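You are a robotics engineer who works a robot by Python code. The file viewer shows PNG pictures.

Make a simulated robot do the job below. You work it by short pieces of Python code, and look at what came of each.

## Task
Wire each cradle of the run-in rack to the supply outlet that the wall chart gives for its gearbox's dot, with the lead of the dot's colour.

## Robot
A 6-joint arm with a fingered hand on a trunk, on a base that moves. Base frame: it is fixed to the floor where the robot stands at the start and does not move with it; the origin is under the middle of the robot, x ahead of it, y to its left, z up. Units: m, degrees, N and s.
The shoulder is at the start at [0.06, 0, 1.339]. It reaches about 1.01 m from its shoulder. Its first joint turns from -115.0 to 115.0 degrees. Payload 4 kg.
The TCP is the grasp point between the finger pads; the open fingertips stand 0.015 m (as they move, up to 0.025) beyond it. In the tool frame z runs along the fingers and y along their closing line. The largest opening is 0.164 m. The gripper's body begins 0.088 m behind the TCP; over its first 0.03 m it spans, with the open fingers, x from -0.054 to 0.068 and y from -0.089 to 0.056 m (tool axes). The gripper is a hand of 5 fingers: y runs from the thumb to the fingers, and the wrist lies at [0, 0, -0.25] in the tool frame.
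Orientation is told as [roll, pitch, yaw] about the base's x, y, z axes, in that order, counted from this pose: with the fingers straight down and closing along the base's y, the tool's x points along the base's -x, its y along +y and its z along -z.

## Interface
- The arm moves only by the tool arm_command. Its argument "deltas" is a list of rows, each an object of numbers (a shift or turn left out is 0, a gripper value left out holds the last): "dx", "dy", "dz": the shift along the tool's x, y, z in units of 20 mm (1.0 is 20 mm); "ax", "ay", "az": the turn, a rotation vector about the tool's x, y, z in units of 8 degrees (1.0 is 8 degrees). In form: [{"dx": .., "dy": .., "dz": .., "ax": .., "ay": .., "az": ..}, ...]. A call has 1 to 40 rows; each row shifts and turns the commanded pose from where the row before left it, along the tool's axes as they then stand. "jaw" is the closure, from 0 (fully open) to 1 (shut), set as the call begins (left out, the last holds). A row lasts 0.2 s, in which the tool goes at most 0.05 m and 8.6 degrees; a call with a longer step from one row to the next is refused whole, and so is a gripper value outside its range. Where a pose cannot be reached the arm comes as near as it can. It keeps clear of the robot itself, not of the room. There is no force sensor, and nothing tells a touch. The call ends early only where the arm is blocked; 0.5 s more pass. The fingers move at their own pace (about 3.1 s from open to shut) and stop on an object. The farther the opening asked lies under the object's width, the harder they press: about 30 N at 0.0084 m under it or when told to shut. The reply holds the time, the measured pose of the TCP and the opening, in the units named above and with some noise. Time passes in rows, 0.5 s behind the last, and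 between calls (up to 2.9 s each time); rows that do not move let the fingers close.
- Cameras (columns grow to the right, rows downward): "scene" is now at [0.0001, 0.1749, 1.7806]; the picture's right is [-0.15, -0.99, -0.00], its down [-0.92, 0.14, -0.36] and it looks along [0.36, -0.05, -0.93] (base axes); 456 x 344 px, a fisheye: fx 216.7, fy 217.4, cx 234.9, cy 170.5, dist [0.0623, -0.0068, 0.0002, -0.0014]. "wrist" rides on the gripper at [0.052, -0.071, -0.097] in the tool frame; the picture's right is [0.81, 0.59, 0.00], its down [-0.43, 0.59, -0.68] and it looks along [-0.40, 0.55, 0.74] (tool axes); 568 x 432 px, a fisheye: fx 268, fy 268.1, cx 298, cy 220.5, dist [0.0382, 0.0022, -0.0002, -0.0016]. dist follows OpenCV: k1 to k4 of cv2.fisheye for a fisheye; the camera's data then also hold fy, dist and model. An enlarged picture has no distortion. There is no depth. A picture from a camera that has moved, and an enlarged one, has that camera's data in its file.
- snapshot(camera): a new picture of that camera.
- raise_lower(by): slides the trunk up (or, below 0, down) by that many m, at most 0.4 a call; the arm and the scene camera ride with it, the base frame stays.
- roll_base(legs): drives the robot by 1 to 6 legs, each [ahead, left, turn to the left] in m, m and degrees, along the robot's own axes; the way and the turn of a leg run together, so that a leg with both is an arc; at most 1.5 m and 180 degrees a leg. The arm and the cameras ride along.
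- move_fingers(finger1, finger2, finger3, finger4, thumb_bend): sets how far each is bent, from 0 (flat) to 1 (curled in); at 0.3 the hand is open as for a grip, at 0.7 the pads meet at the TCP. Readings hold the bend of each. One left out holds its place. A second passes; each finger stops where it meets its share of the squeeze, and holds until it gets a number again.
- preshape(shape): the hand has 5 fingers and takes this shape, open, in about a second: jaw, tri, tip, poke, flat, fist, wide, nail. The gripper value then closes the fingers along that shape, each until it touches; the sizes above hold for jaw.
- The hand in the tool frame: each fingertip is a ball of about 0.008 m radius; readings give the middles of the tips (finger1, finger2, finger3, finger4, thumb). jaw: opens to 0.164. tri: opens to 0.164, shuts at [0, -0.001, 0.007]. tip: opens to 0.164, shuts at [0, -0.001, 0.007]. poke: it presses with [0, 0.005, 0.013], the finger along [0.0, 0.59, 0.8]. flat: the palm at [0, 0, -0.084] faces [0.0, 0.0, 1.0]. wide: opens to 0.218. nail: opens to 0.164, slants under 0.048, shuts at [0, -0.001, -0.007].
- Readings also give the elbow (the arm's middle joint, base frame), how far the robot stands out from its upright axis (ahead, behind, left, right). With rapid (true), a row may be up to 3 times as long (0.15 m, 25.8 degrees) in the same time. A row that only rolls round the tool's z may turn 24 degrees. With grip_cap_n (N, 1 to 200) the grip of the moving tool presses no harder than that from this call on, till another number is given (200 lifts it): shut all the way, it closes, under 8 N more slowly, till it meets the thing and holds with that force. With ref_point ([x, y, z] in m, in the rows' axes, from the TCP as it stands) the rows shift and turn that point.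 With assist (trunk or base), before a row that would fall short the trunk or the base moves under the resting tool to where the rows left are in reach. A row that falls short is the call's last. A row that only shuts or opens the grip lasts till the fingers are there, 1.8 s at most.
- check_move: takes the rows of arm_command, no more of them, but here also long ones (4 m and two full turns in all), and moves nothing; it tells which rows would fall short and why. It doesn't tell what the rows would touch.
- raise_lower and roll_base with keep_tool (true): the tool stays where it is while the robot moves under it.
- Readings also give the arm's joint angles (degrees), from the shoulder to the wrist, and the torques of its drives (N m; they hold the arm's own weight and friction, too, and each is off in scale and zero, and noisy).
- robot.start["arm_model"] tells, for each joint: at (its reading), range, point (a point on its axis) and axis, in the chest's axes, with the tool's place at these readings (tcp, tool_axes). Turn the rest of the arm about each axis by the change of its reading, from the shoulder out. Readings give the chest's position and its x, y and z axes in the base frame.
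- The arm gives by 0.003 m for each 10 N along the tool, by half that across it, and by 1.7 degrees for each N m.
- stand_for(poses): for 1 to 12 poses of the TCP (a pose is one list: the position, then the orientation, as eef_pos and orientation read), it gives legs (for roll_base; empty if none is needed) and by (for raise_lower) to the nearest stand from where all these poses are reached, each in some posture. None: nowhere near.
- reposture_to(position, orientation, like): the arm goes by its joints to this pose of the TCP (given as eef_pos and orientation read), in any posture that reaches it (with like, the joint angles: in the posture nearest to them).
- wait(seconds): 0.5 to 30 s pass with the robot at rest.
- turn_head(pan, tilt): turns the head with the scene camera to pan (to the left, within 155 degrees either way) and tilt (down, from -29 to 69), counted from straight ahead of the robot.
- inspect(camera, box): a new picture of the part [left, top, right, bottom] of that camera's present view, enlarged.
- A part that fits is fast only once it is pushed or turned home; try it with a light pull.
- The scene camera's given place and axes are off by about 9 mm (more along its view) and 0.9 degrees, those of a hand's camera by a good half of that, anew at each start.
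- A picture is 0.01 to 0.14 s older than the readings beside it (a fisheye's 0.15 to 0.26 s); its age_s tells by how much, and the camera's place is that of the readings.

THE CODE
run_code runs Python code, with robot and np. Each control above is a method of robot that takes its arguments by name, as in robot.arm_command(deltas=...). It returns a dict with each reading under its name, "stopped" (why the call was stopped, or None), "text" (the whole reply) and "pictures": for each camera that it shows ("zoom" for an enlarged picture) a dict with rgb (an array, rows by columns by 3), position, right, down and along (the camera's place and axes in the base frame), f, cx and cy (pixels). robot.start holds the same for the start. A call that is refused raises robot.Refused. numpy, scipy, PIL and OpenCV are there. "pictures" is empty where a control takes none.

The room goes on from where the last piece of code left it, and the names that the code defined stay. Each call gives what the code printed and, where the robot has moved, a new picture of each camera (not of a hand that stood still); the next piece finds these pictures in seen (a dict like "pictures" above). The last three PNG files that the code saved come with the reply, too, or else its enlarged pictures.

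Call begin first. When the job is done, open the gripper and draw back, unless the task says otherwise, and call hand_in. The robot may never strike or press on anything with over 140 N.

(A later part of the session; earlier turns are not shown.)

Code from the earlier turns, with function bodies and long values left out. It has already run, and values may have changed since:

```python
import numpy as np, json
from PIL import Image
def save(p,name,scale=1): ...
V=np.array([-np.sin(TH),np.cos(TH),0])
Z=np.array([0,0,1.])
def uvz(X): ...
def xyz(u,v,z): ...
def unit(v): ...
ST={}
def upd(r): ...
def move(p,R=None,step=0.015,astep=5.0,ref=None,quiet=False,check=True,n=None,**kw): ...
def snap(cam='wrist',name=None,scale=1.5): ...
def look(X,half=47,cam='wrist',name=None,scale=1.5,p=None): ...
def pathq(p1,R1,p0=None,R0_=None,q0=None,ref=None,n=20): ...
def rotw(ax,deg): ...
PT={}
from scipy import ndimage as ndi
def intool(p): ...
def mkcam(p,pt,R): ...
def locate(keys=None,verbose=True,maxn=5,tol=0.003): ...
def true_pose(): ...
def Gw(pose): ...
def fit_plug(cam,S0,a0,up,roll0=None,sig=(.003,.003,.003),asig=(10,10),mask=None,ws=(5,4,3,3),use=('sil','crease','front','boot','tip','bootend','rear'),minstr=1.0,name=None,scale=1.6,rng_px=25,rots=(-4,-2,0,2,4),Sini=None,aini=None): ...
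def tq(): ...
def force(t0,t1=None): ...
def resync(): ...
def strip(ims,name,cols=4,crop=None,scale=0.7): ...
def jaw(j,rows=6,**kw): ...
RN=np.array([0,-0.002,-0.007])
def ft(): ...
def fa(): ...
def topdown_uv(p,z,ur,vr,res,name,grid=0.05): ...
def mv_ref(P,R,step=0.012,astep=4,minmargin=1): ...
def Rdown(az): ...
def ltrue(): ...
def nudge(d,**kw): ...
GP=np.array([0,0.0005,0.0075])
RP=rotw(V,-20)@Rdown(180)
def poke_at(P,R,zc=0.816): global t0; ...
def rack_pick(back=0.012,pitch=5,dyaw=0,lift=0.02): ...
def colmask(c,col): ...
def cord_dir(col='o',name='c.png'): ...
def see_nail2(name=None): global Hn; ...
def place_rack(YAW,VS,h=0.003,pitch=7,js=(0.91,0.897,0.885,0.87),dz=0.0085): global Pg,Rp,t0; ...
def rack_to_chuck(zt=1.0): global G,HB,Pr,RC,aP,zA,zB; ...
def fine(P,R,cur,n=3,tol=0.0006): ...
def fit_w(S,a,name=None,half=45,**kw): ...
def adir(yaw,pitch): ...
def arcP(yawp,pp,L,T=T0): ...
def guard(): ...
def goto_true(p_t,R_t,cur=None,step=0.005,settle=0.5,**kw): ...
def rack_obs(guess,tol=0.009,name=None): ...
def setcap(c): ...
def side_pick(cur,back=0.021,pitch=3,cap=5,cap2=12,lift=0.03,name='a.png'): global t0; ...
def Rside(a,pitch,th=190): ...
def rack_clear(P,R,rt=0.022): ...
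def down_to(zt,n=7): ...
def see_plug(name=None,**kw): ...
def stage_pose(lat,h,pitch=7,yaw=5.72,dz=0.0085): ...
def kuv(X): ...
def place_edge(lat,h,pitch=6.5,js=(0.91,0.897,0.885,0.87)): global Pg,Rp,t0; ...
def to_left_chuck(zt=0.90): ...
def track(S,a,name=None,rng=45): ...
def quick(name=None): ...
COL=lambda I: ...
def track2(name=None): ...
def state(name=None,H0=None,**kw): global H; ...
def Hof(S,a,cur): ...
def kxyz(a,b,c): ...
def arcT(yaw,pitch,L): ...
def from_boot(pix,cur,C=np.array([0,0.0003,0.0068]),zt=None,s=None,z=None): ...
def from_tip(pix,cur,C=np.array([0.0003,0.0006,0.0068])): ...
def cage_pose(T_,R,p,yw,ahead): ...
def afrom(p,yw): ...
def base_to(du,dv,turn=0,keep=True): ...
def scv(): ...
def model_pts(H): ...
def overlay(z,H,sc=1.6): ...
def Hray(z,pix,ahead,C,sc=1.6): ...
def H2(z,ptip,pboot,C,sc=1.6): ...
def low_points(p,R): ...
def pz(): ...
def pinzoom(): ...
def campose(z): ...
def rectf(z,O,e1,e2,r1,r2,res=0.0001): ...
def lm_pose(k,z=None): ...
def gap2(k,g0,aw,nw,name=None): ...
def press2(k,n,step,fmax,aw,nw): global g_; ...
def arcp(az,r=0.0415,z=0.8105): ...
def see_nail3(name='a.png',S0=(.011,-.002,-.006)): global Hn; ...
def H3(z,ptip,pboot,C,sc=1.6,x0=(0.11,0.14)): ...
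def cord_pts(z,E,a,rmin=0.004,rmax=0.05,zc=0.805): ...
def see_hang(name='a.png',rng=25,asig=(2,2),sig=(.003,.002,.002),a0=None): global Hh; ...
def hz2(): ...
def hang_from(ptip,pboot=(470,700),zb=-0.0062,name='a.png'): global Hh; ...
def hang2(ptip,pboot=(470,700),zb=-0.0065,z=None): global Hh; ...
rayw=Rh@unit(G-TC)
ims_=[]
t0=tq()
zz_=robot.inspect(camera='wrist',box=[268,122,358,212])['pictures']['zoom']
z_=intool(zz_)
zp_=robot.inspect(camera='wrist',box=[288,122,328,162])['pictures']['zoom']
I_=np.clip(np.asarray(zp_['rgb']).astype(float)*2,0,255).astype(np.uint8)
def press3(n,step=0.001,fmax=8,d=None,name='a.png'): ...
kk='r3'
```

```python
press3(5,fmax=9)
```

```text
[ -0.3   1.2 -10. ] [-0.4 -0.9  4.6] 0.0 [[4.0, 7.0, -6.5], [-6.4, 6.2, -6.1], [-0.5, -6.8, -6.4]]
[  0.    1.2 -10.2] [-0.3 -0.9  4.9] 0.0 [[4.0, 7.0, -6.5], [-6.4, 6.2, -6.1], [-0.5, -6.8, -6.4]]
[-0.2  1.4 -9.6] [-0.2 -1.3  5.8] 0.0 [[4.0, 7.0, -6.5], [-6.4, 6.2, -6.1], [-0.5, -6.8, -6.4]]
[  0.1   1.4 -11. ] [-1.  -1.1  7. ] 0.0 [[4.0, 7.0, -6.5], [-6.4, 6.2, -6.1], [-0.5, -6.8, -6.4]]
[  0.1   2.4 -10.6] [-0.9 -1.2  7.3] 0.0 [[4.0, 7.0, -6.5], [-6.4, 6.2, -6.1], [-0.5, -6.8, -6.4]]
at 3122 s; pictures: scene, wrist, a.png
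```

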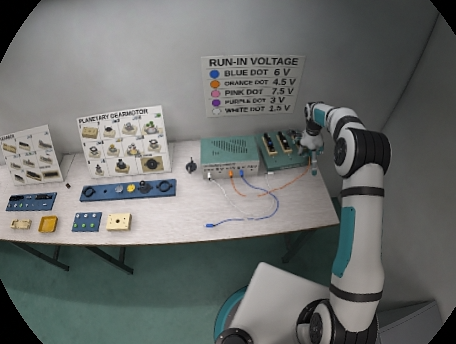

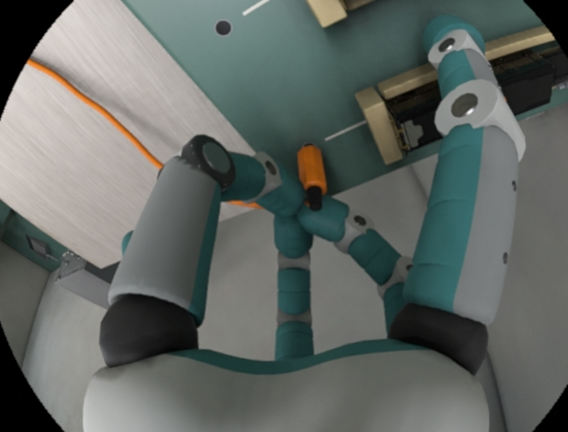

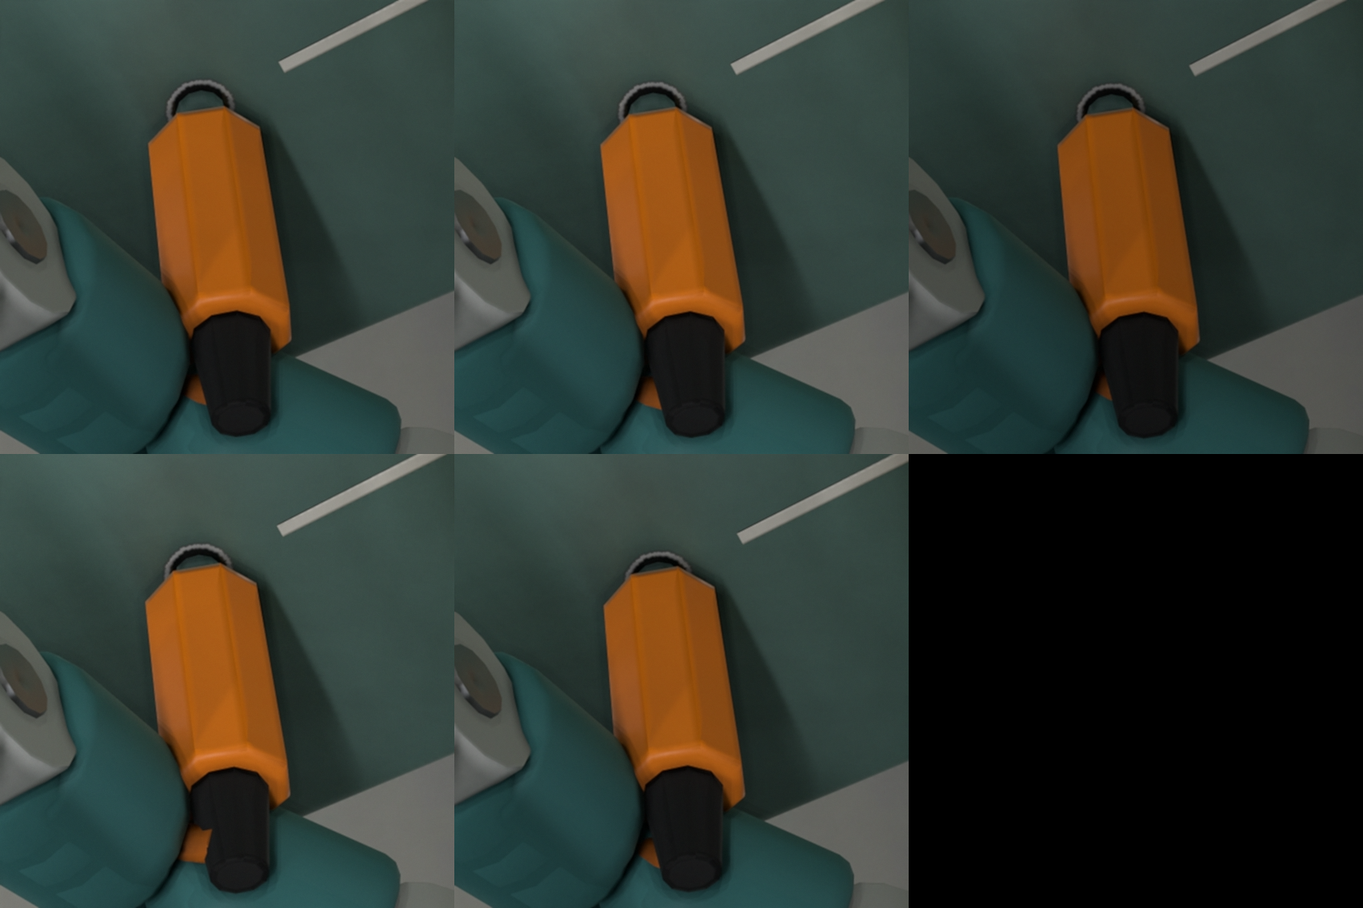

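```python
def vgap(k,g0,name='b.png',a0=None):
    pc=locate(verbose=False);z=mkcam(look(PT[k]+0.02*Z,45,p=pc),*pc['tool']);up=pc['position']-PT[k];up[2]=0
    F=fit_plug(z,PT[k]+g0*Z,-Z if a0 is None else a0,unit(up),None,name=name,sig=(.002,.0003,.0003),asig=(3,3),rng_px=20,use=('sil','crease','front','boot','rear','bootend'))
    d=F['S']-PT[k];print('gap %.2f'%(d@Z*1000),(uvz(d)*1000).round(1),'top leans',np.degrees(-uvz(F['a'])[:2]).round(1),F['score'],F['n']);return F
F_=vgap('r3',0.005);print([kuv(ST['p']+ST['R']@f_) for f_ in np.array(ST['r']['fingertips'])])
```

```text
gap 5.96 [-0.1  0.   6. ] top leans [-2.1 -2.6] 55.9 100
[array([103.2, -41.9,  18.2]), array([ 19.7, -86.3,  36.3]), array([  9.3, -86.7,  36.1]), array([-88.1, -59.5,  26.6]), array([ 13.7, -73.2,  34.2])]
at 3122 s; pictures: b.png
```

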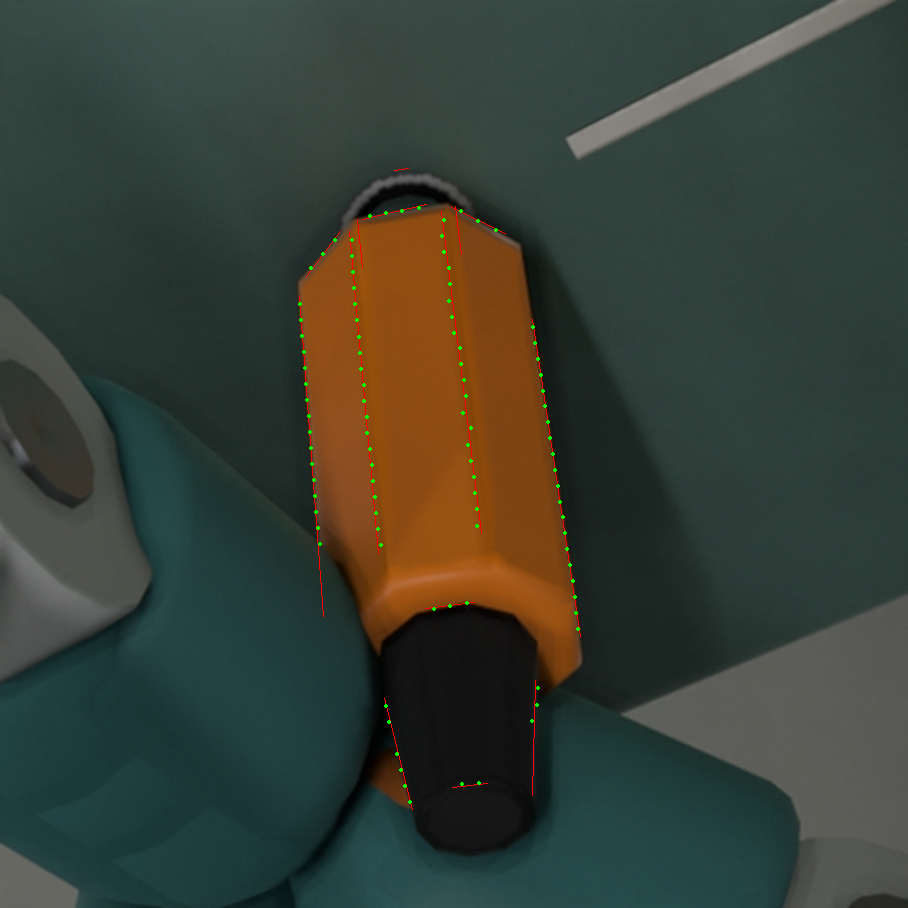

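```python
def press4(n,step=0.001,fmax=15,name='a.png'):
    global F_
    ims=[]
    for i in range(n):
        lean=-F_['a'].copy();lean[2]=0;side=-np.clip(lean*0.03*0.4,-0.0005,0.0005)
        nudge(-step*Z+side);F=force(t0);print('F',F.round(1),end=' ');F_=vgap(kk,(F_['S']-PT[kk])@Z-0.0004,None,F_['a']);ims.append(hz2())
        if F[2]>fmax or (F_['S']-PT[kk])@Z<0.0002: break
    strip(ims,name,cols=3,scale=0.8);print(ft())
press4(6)
```

```text
F [-1.2 -1.4  9.2] gap 6.11 [-0.1 -0.   6.1] top leans [-2.4 -3.9] 58.0 98
F [-1.2 -1.6  9.3] gap 6.19 [ 0.1 -0.1  6.2] top leans [-1.8 -4.4] 56.8 99
F [-1.3 -1.9 11.3] gap 4.61 [0.1 0.3 4.6] top leans [-1.  -3.2] 56.5 98
F [-1.1 -1.2  8.1] gap 2.21 [-0.1  0.4  2.2] top leans [-0.3 -0.1] 52.7 91
F [-1.4 -1.1  9.4] gap 1.57 [-0.1  0.2  1.6] top leans [-0.2  1.2] 50.1 89
F [-1.3 -1.2  9. ] gap 0.53 [-0.4  0.1  0.5] top leans [-0.6  1.3] 51.6 88
[[3.8, 6.9, -7.0], [-6.4, 6.2, -6.1], [-0.5, -6.8, -6.4]]
at 3124 s; pictures: scene, wrist, a.png
```

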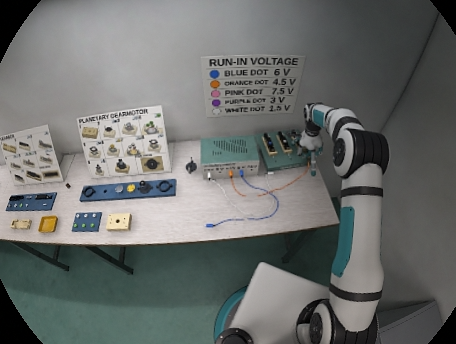

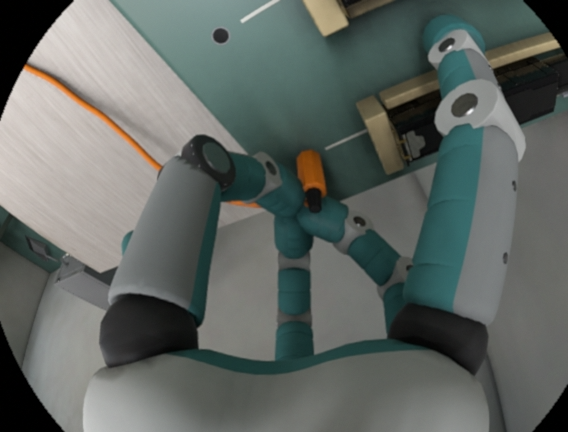

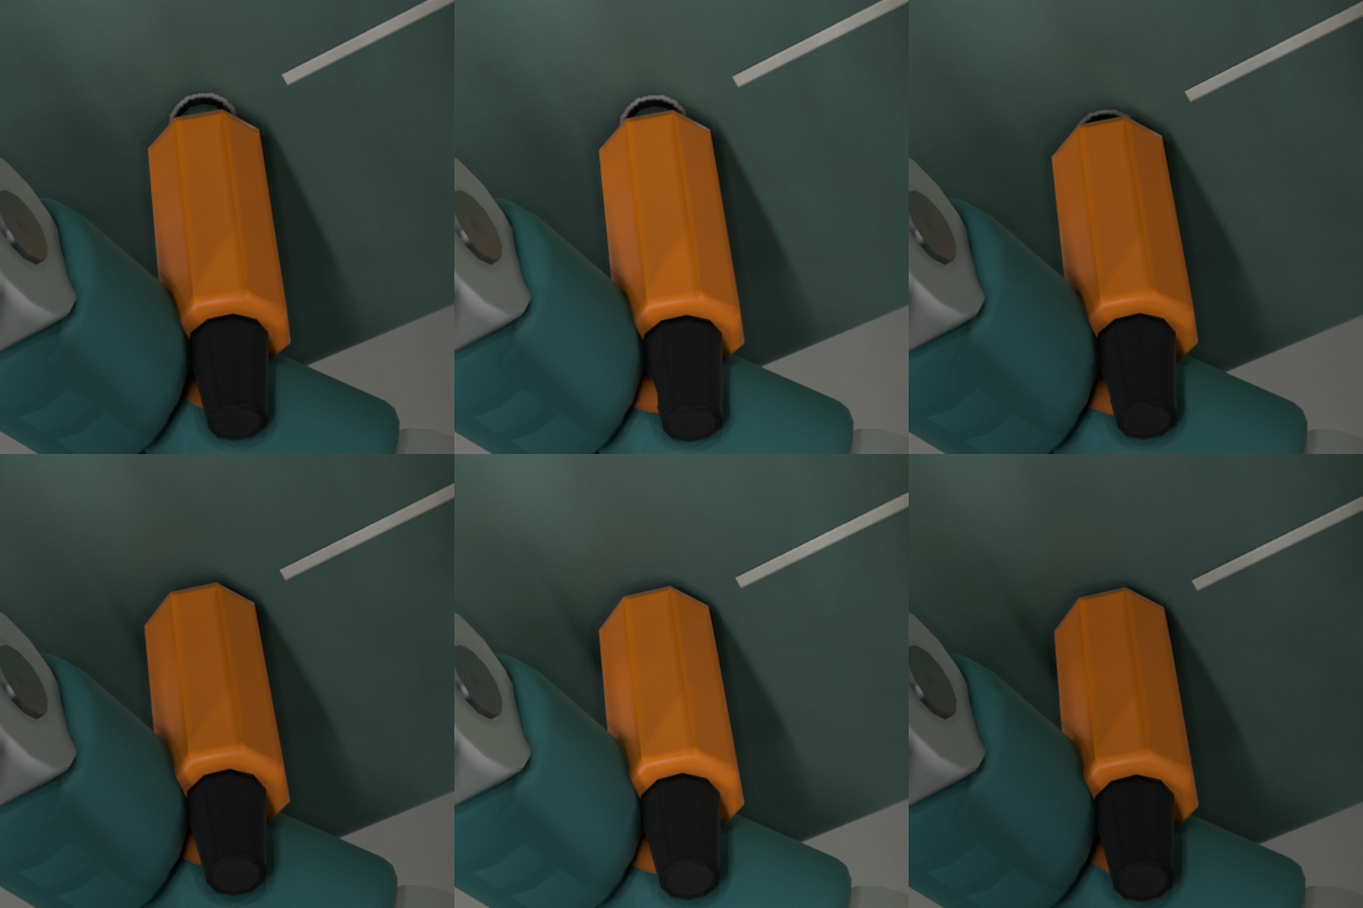

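```python
def press5(n,step=0.0008,fmax=14.5):
    global F_
    for i in range(n):
        nudge(-step*Z);F=force(t0);print('F',F.round(1),end=' ');F_=vgap(kk,(F_['S']-PT[kk])@Z,'b.png',F_['a'])
        if F[2]>fmax: break
    print(ft(),[kuv(ST['p']+ST['R']@f_) for f_ in np.array(ST['r']['fingertips'])[[0,3]]])
press5(6)
```

```text
F [-1.1 -1.3  9. ] gap 0.44 [-0.2  0.1  0.4] top leans [-1.2  0. ] 51.5 91
F [-1.5 -1.2  9.2] gap 0.00 [-0.1  0.2  0. ] top leans [-0.6  0.3] 52.0 90
F [-1.4 -1.3  9.2] gap -0.26 [-0.2  0.2 -0.3] top leans [-0.9  0.5] 52.0 91
F [-1.6 -1.7 10.5] gap 1.09 [0.2 0.1 1.1] top leans [-0.9  1.3] 53.2 91
F [-1.7 -1.4 11.3] gap 0.89 [0.3 0.  0.9] top leans [0.2 1.1] 51.2 90
F [-1.9 -1.2 12.9] gap 0.84 [0.3 0.1 0.8] top leans [0.1 1.2] 53.4 91
[[3.8, 6.9, -7.0], [-6.4, 6.2, -6.1], [-0.4, -7.3, -6.7]] [array([105.7, -41.3,  10.5]), array([-85.7, -59.3,  18. ])]
at 3127 s; pictures: scene, wrist, b.png
```

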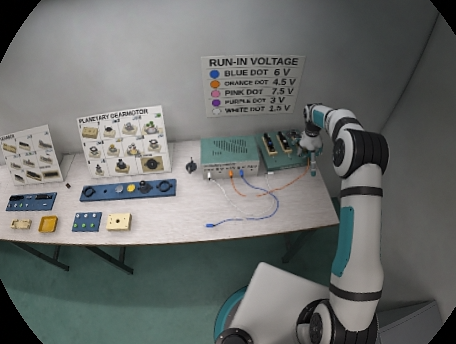

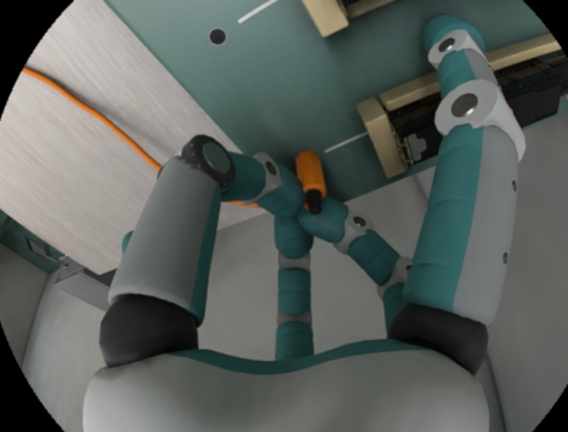

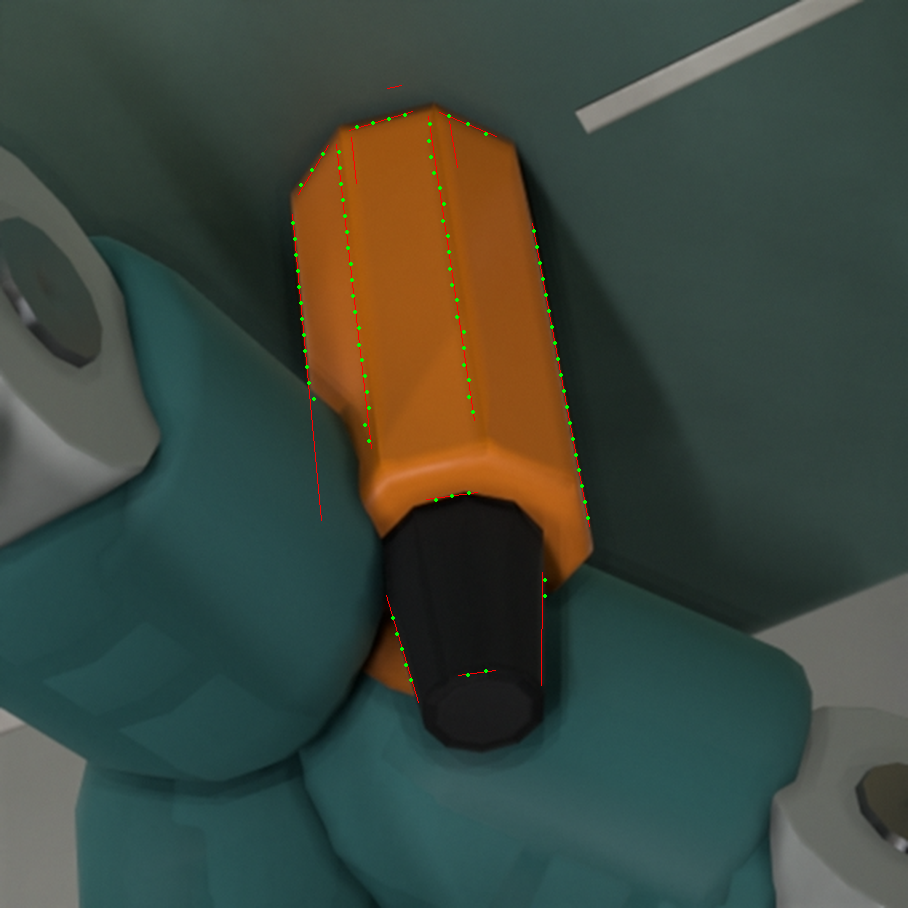

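```python
def rel_marks():
    z=robot.inspect(camera='wrist',box=[280,125,360,205])['pictures']['zoom'];I=np.asarray(z['rgb']).astype(float)
    m=ndi.binary_opening(COL(I),iterations=3);yy,xx=np.nonzero(m);top=yy.min();s=yy<top+60;cols=np.unique(xx[s]);edge=np.array([yy[xx==c].min() for c in cols[len(cols)//4:3*len(cols)//4]]).mean()
    g=I.mean(2);w=(g>np.median(g)*1.6)&(np.abs(I[...,0]-I[...,2])<25);w[:,:int(xx[s].mean())+60]=False;w[top+80:]=False;lab,n=ndi.label(w);w=lab==1+np.argmax(ndi.sum(w,lab,range(1,n+1)));wy,wx=np.nonzero(w);e=wx<wx.min()+12
    print('shoulder-line px: dy %.1f dx %.1f'%(edge-wy[e].mean(),cols.mean()-wx[e].mean()));return z
rel_marks()
for i_ in range(3):
    nudge(-0.0007*Z);F2_=force(t0);print('F',F2_.round(1),fa()[0],end=' ');rel_marks()
    if F2_[2]>16.5: break
```

```text
shoulder-line px: dy -1.4 dx -120.6
F [-0.2 -0.3 12.8] [92, -30, 3] shoulder-line px: dy -1.3 dx -121.2
F [-1.3 -0.8 12.8] [92, -30, 3] shoulder-line px: dy -1.1 dx -122.4
F [-2.3 -1.  14.4] [92, -30, 3] shoulder-line px: dy -1.1 dx -122.5
at 3128 s; pictures: scene, wrist, 6609_zoom.png, 6611_zoom.png, 6613_zoom.png
```

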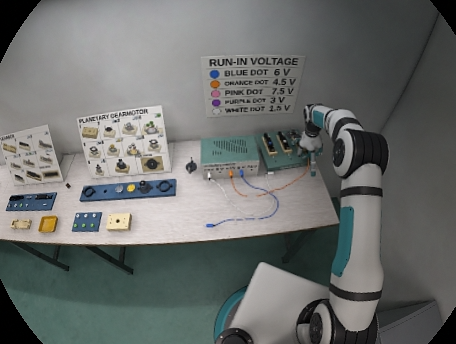

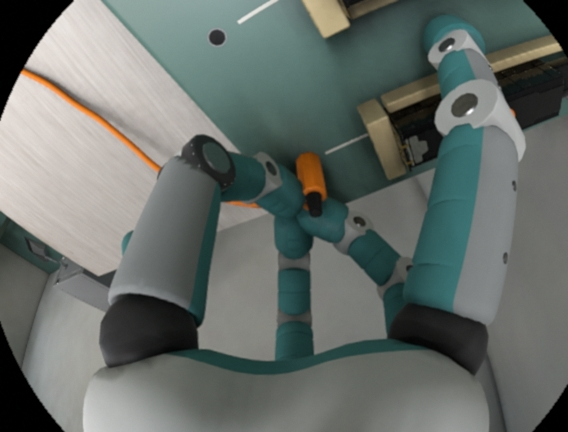

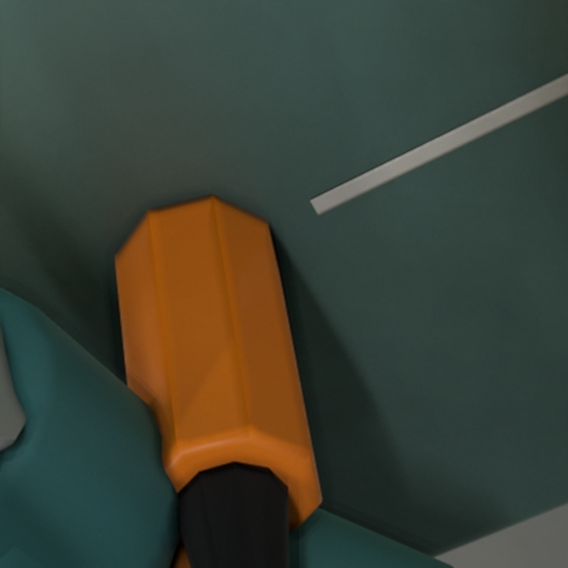

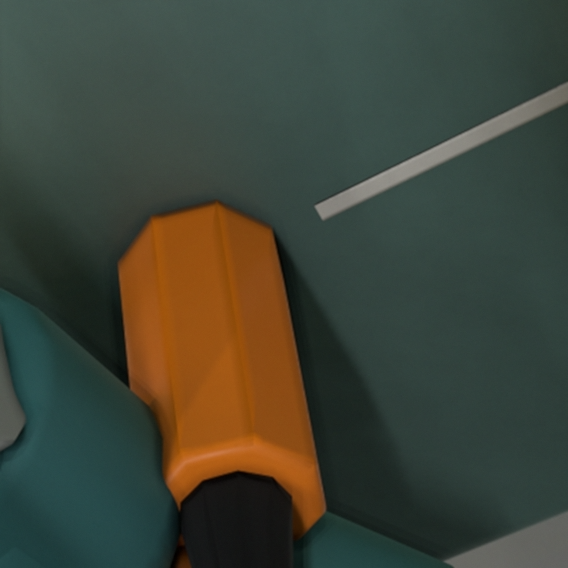

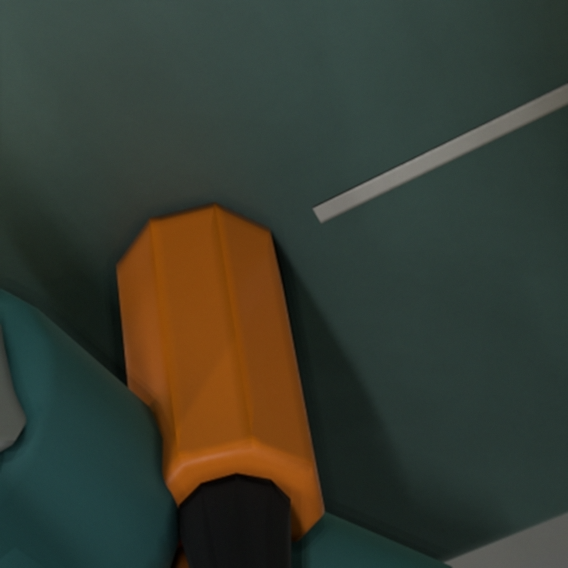

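```python
for i_ in range(9):
    nudge(0.002*Z);F2_=force(t0);print('F',F2_.round(1),end=' ');z_=rel_marks()
    if F2_[2]<-1.8: break
save(z_,'a.png',1.2)
```

```text
F [-1.4 -1.5 11.6] shoulder-line px: dy -1.0 dx -122.8
F [-0.3 -0.   7.8] shoulder-line px: dy -1.3 dx -121.8
F [ 0.4 -0.2  5.7] shoulder-line px: dy -1.5 dx -121.1
F [-0.5  0.3  4.7] shoulder-line px: dy -1.4 dx -121.9
F [1.3 0.7 2.7] shoulder-line px: dy -0.7 dx -121.3
F [1.4 1.1 2. ] shoulder-line px: dy -0.4 dx -121.2
F [ 0.1  0.1 -1.1] shoulder-line px: dy 1.3 dx -120.8
F [ 0.2 -0.1 -2.3] shoulder-line px: dy 1.0 dx -119.9
at 3133 s; pictures: scene, wrist, a.png
```

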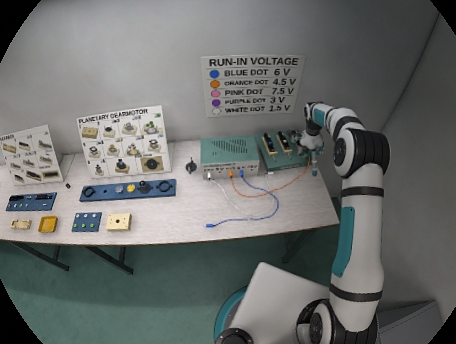

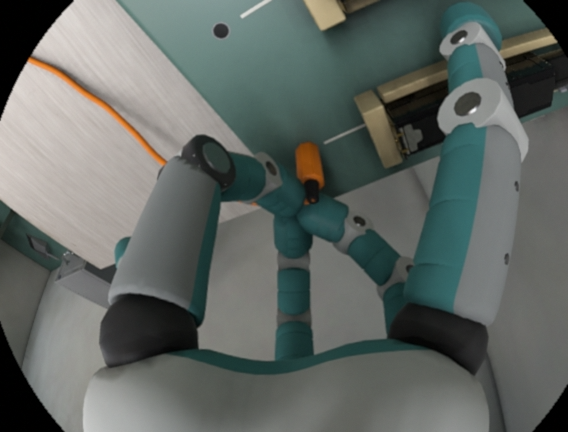

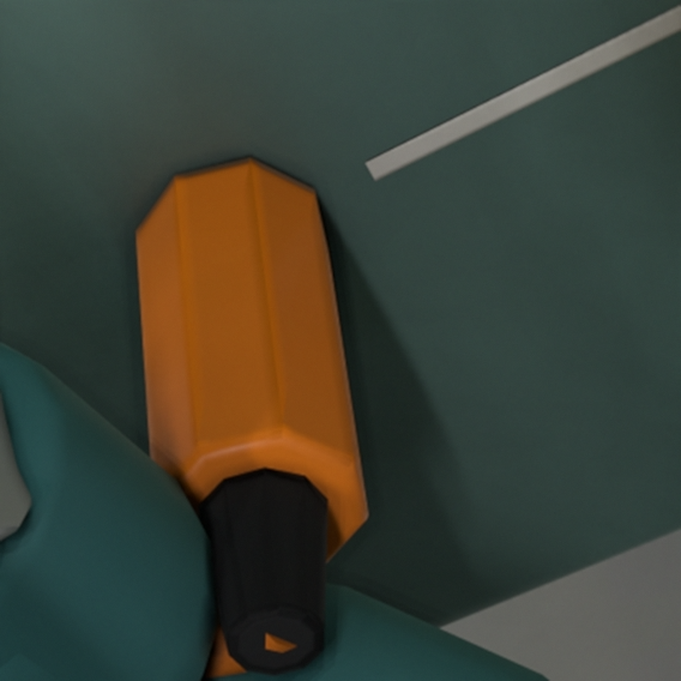

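```python
nudge(-0.003*Z);print(force(t0).round(1),fa())
jaw(0.93,5);print(force(t0).round(1),fa());jaw(0.84,5,grip_cap_n=200);print(force(t0).round(1),fa());resync()
z_=rel_marks();save(z_,'a.png',1.2)
move(ST['cp_']+0.012*Z,step=0.003,quiet=True);print(force(t0).round(1));z_=rel_marks()
move(ST['cp_']+0.03*Z,step=0.006)
```

```text
[0.5 0.2 0.5] [[99, -32, 0], [4, 7, -6], [-7, 6, -6], [-101, -32, -2], [0, -8, -7]]
[ 0.  -0.   0.1] [[111, -36, -9], [9, 12, -8], [-8, 12, -6], [-112, -36, -10], [1, -15, -8]]
[0.  0.1 0.3] [[111, -36, -9], [12, 17, -9], [-12, 18, -8], [-112, -36, -10], [0, -21, -8]]
shoulder-line px: dy 0.3 dx -121.6
[ 0.3 -0.1  0.3]
shoulder-line px: dy -0.0 dx -115.9
G [ 0.85   -0.4434  0.8658] err mm [ 1.9 -0.9 -0.5] deg [-0.13  0.06 -0.1 ] q [-18.3  52.7   0.   64.1 -10.3  61.7  69.8]
at 3140 s; pictures: scene, wrist, a.png
```

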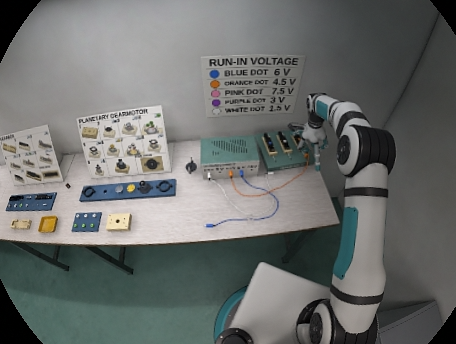

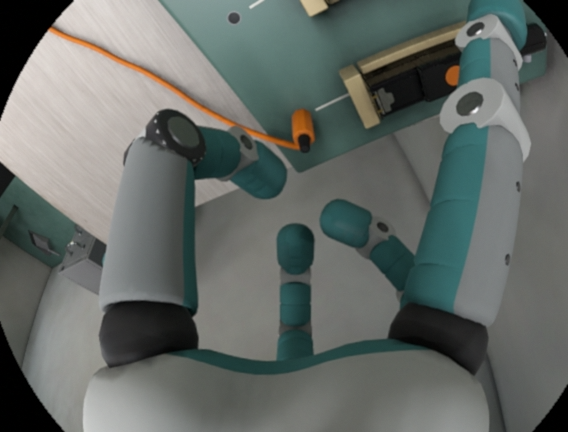

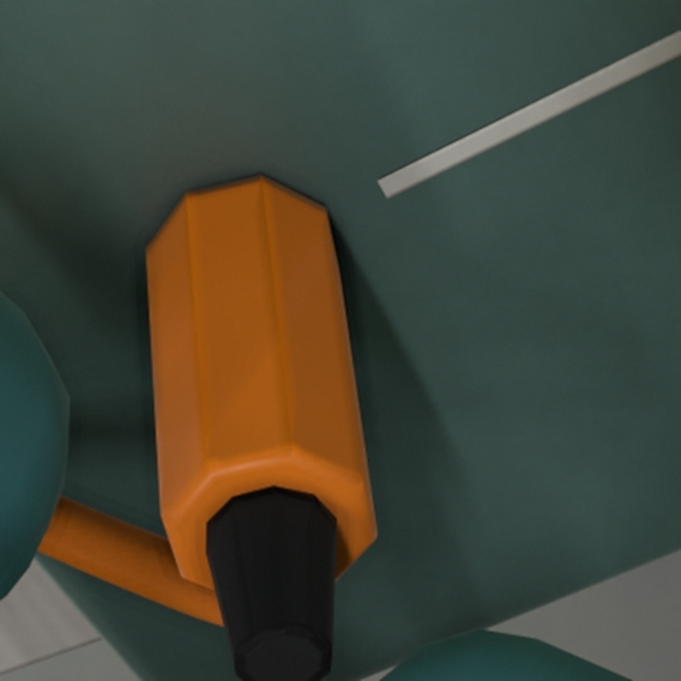

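```python
G=RN.copy();KEYS=['s2','s5','r1','r2']
mv_ref(xyz(0.80,-0.42,0.96),Rdown(12),step=0.01,astep=3)
jaw(0.5,3)
mv_ref(xyz(0.66,-0.25,0.99),Rdown(110),step=0.015,astep=5);upd(robot.wait(seconds=0.5))
p_=snap('wrist','a.png',1.6)
z_=robot.inspect(camera='scene',box=[190,120,340,240])['pictures']['zoom'];save(z_,'b.png',2)
```

```text
G [ 0.8017 -0.4203  0.9586] err mm [ 1.7 -0.2 -1.4] deg [0.21 0.07 0.2 ] q [-16.7  43.5   0.   72.6   0.2  63.9  63.2]
G [ 0.66   -0.2511  0.9902] err mm [-0.  -1.1  0.2] deg [-0.2  0.1  0.1] q [-32.2  17.2   0.  109.3   0.   53.2 -19. ]
at 3149 s; pictures: scene, wrist, a.png, b.png
```

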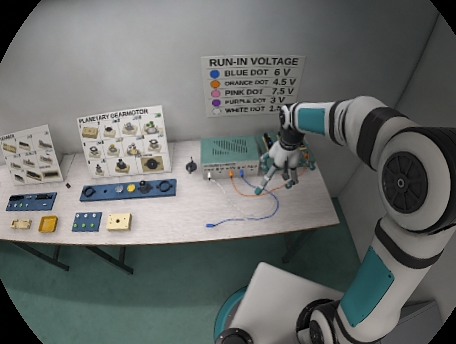

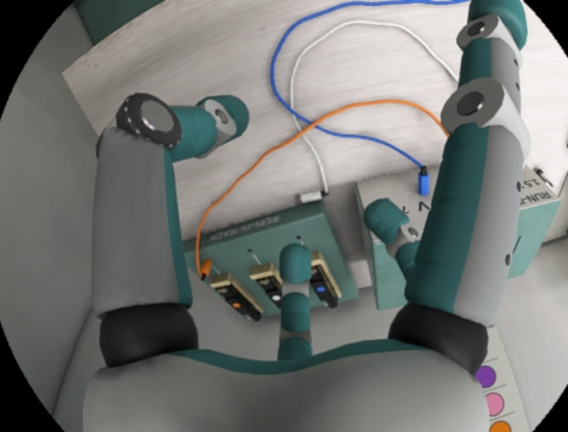

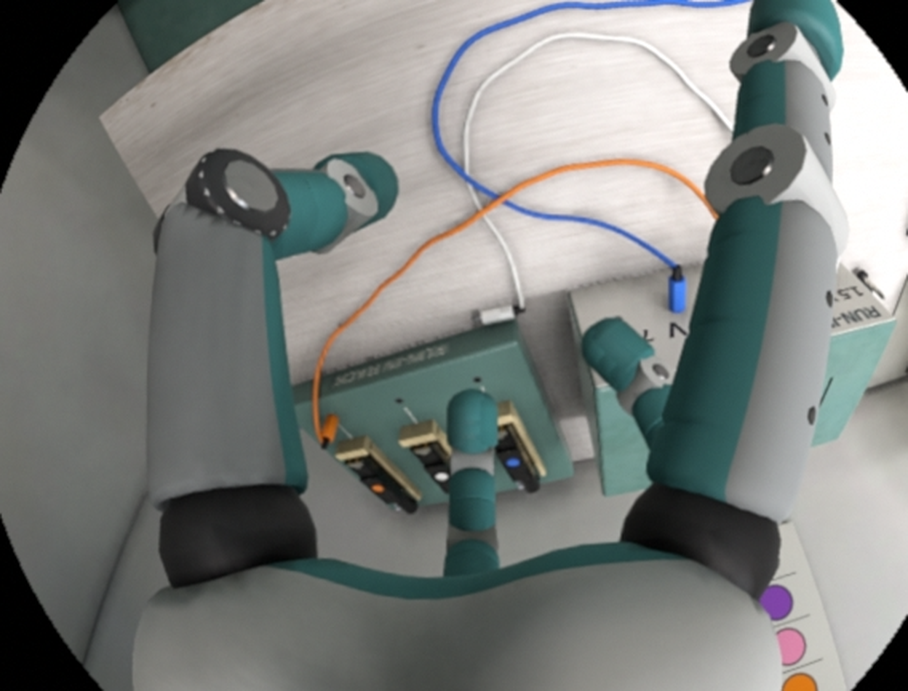

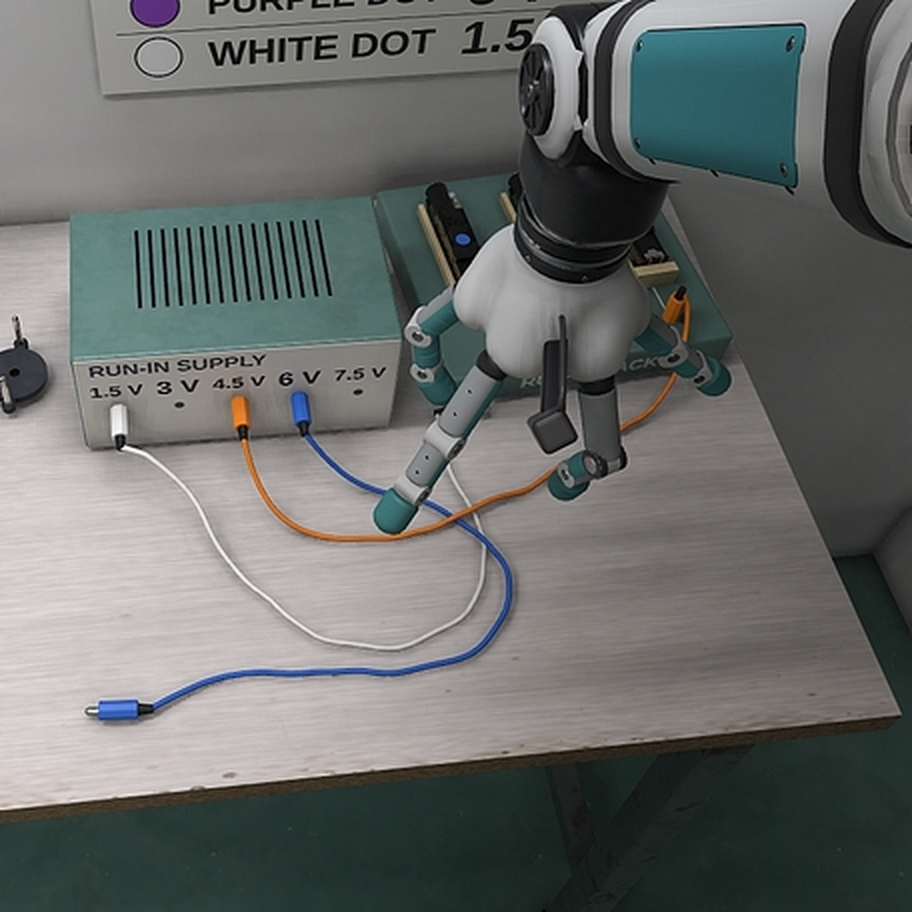

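```python
pc_=locate();topdown_uv(pc_,0.803,(0.52,0.84),(-0.42,-0.04),0.0004,'a.png')
print(GP,RP.round(2), [uvz(RP[:,i]) for i in range(3)])
```

```text
locate ['r1', 'r2'] corr mm [ 0.11  0.85 -0.68] deg [0.005 0.01  0.05 ] res 0.9
[0.     0.0005 0.0075] [[-0.89  0.34  0.32]
 [ 0.32  0.94 -0.11]
 [-0.34  0.   -0.94]] [array([-0.9397,  0.    , -0.342 ]), array([0., 1., 0.]), array([ 0.342 ,  0.    , -0.9397])]
at 3149 s; pictures: a.png
```

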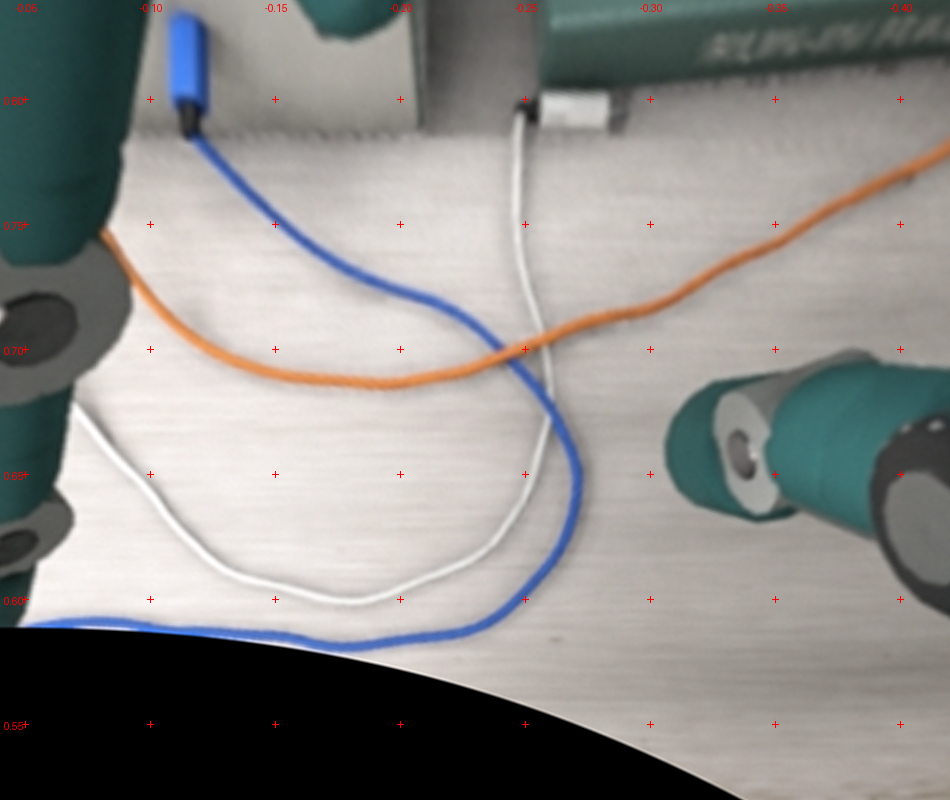

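```python
mv_ref(xyz(0.64,-0.25,0.95),Rdown(150),step=0.015,astep=5)
upd(robot.preshape(shape='poke'));G=GP.copy();resync()
print(pathq(xyz(0.64,-0.25,0.86)-RP@G,RP,ref=G))
mv_ref(xyz(0.638,-0.249,0.86),RP,step=0.012);upd(robot.wait(seconds=0.5))
pc_=locate();topdown_uv(pc_,0.803,(0.56,0.76),(-0.34,-0.14),0.00025,'a.png',grid=0.02)
```

```text
G [ 0.6411 -0.2511  0.95  ] err mm [ 1.1 -1.1  0. ] deg [ 0.28 -0.02 -0.3 ] q [-32.3  18.3   0.  114.6   0.4  47.1 -58.9]
{'q': array([-32.4056,  18.8815,   0.    , 132.2816,  -2.1249,   8.7368, -86.7588]), 'margin': np.float64(14.718376052132442), 'j6': np.float64(8.736815051786529), 'jump': np.float64(2.699697153484067)}
G [ 0.638  -0.2501  0.8602] err mm [-0.1 -1.1  0.2] deg [-0.01 -0.31  0.33] q [-32.5  18.6   0.  132.9  -2.3   8.1 -86.7]
locate ['r1', 'r2'] corr mm [-0.19  0.29 -0.24] deg [-0.002  0.007  0.008] res 0.2
at 3155 s; pictures: scene, wrist, a.png
```

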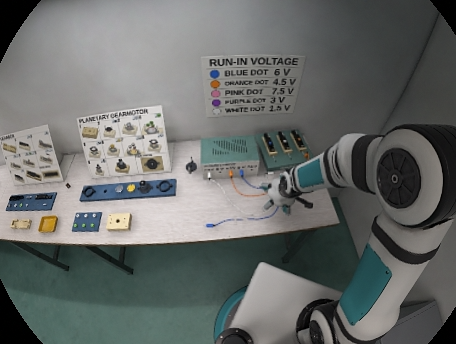

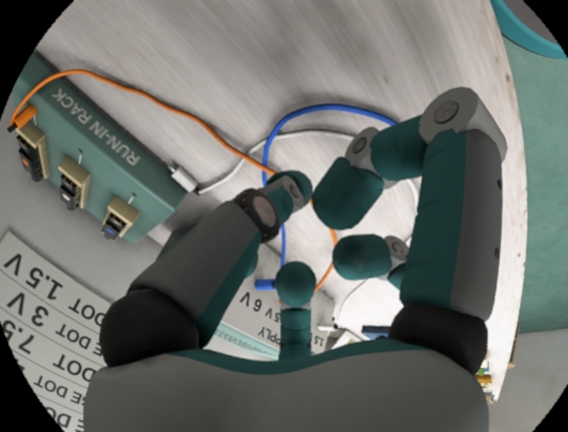

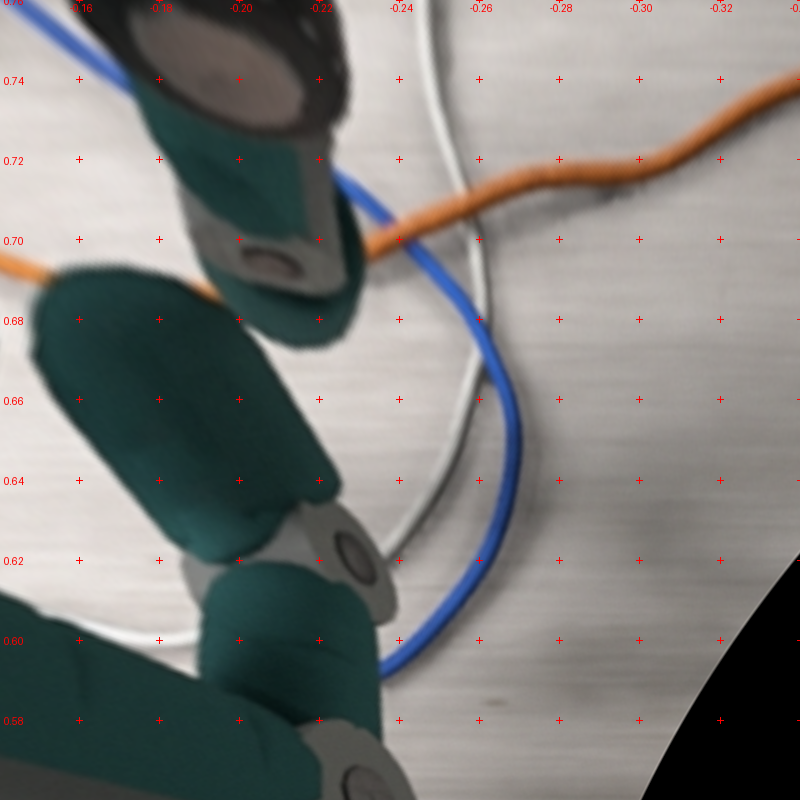

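```python
print(fa());RP2=rotw(V,10)@RP;print([uvz(RP2[:,i]) for i in range(3)],[round(float((RP2@(np.array(f_)/1000-G))[2]*1000),1) for f_ in fa()])
poke_at(xyz(0.635,-0.2478,0.84),RP2,zc=0.818)
ims_=[snap()]
for P_ in ((0.625,-0.238),(0.617,-0.225),(0.612,-0.21)):
    X_=ST['cp_']+ST['cR_']@G;move(ST['cp_']+xyz(*P_,X_[2])-X_,step=0.004,quiet=True);print(force(t0).round(1))
pc_=locate();topdown_uv(pc_,0.803,(0.56,0.84),(-0.38,-0.10),0.0003,'a.png',grid=0.02)
```

```text
[[26, -8, -31], [16, 22, -32], [-16, 22, -31], [-26, -8, -32], [0, 0, 8]]
[array([-0.9848,  0.    , -0.1736]), array([0., 1., 0.]), array([ 0.1736,  0.    , -0.9848])] [33.4, 36.1, 40.7, 43.4, -0.5]
G [ 0.635  -0.2474  0.8416] err mm [-0.   0.4  1.6] deg [-0.17 -0.47  0.1 ] q [-32.7  24.    0.  125.7  -0.4  19.7 -88.3]
ring [ 634.6 -248.5  817.6] want [ 635.  -247.8  818. ]
poke [ 0.6328 -0.2485  0.809 ] [-0.3 -2.   4.2] 0.010000000000000002
[ 2.  -2.8  7. ]
[ 1.7 -3.3  5.3]
[ 0.7 -3.7  9.6]
locate ['r1'] corr mm [ 0.02 -0.67  0.26] deg [-0.003 -0.007 -0.019] res 0.1
at 3167 s; pictures: scene, wrist, a.png
```

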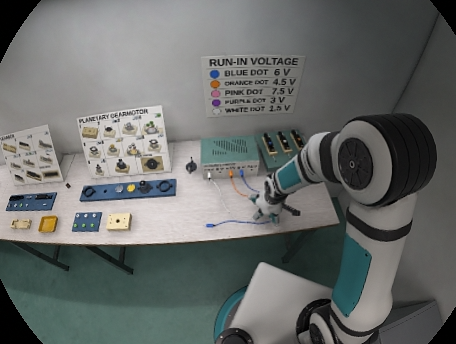

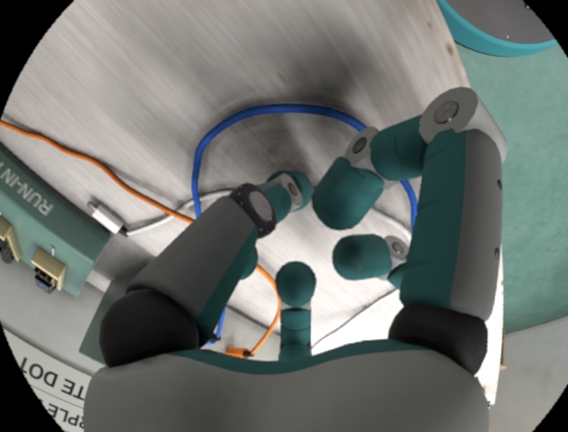

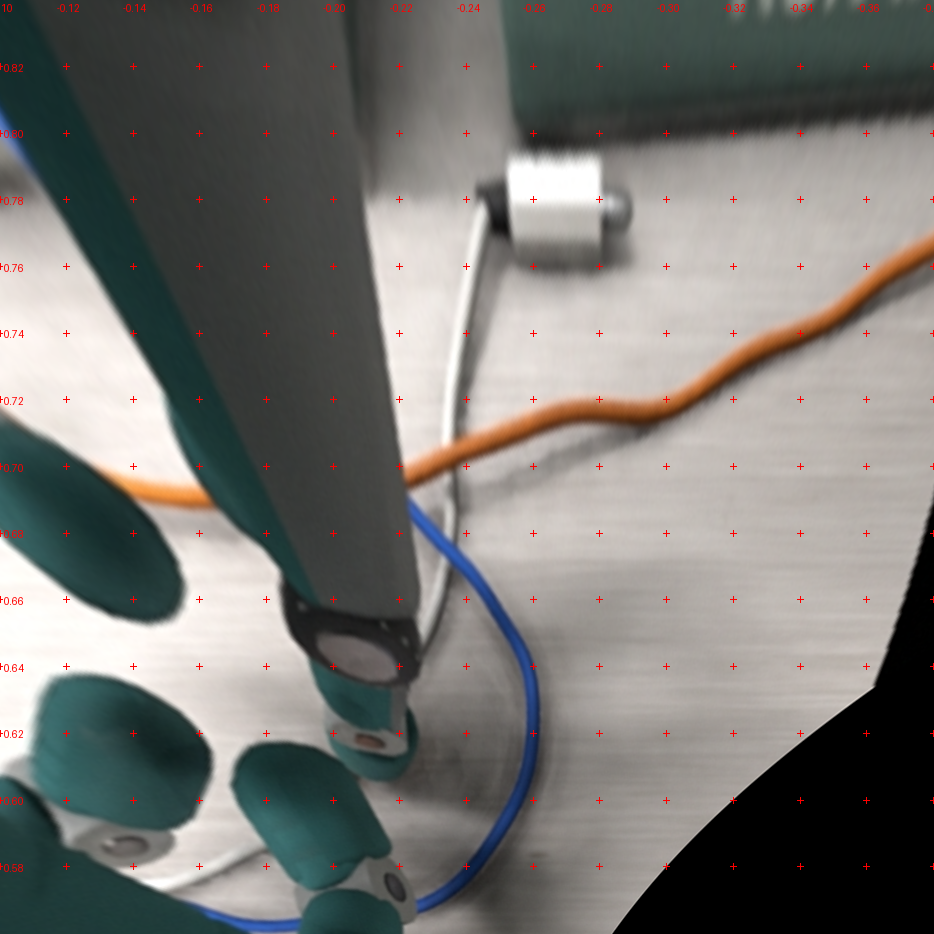

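```python
def drag_to(u,v,ftarget=4.0):
    X=ST['cp_']+ST['cR_']@G;d=xyz(u,v,X[2])-X;n=int(np.ceil(np.linalg.norm(d)/0.013))
    for i in range(n):
        F=force(t0);dz=np.clip((F[2]-ftarget)*0.0003,-0.0005,0.0012)
        move(ST['cp_']+d/n+dz*Z,step=0.004,quiet=True)
    print(uvz(Gw(true_pose())),force(t0).round(1))
drag_to(0.603,-0.16)
pc_=locate();topdown_uv(pc_,0.803,(0.56,0.84),(-0.38,-0.10),0.0003,'a.png',grid=0.02)
```

```text
[ 0.6018 -0.1615  0.81  ] [ 0.4 -1.8  4.8]
locate ['s5'] corr mm [ 0.18 -0.45  0.37] deg [-0.001 -0.008 -0.01 ] res 0.1
at 3172 s; pictures: scene, wrist, a.png
```

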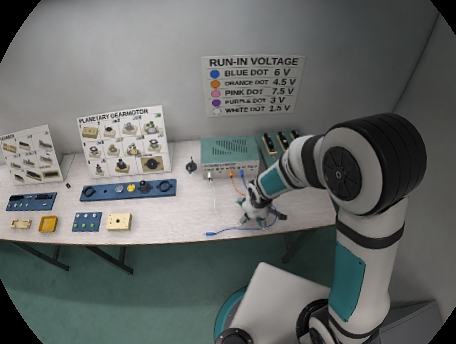

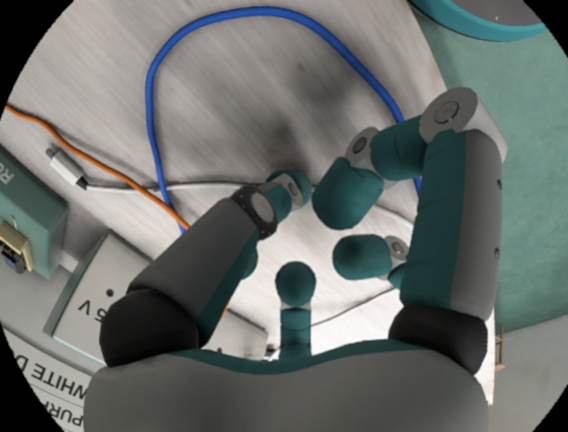

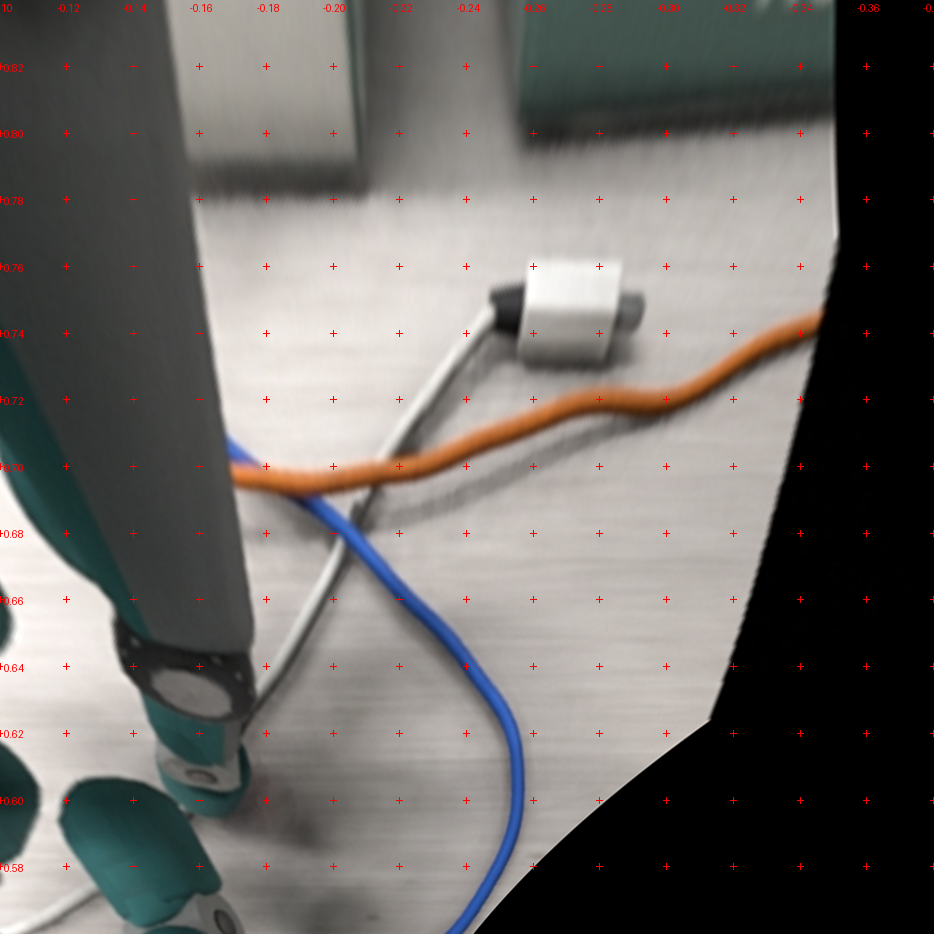

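```python
z_=robot.inspect(camera='scene',box=[190,160,300,250])['pictures']['zoom'];save(z_,'a.png',2)
```

```text
at 3173 s; pictures: a.png
```

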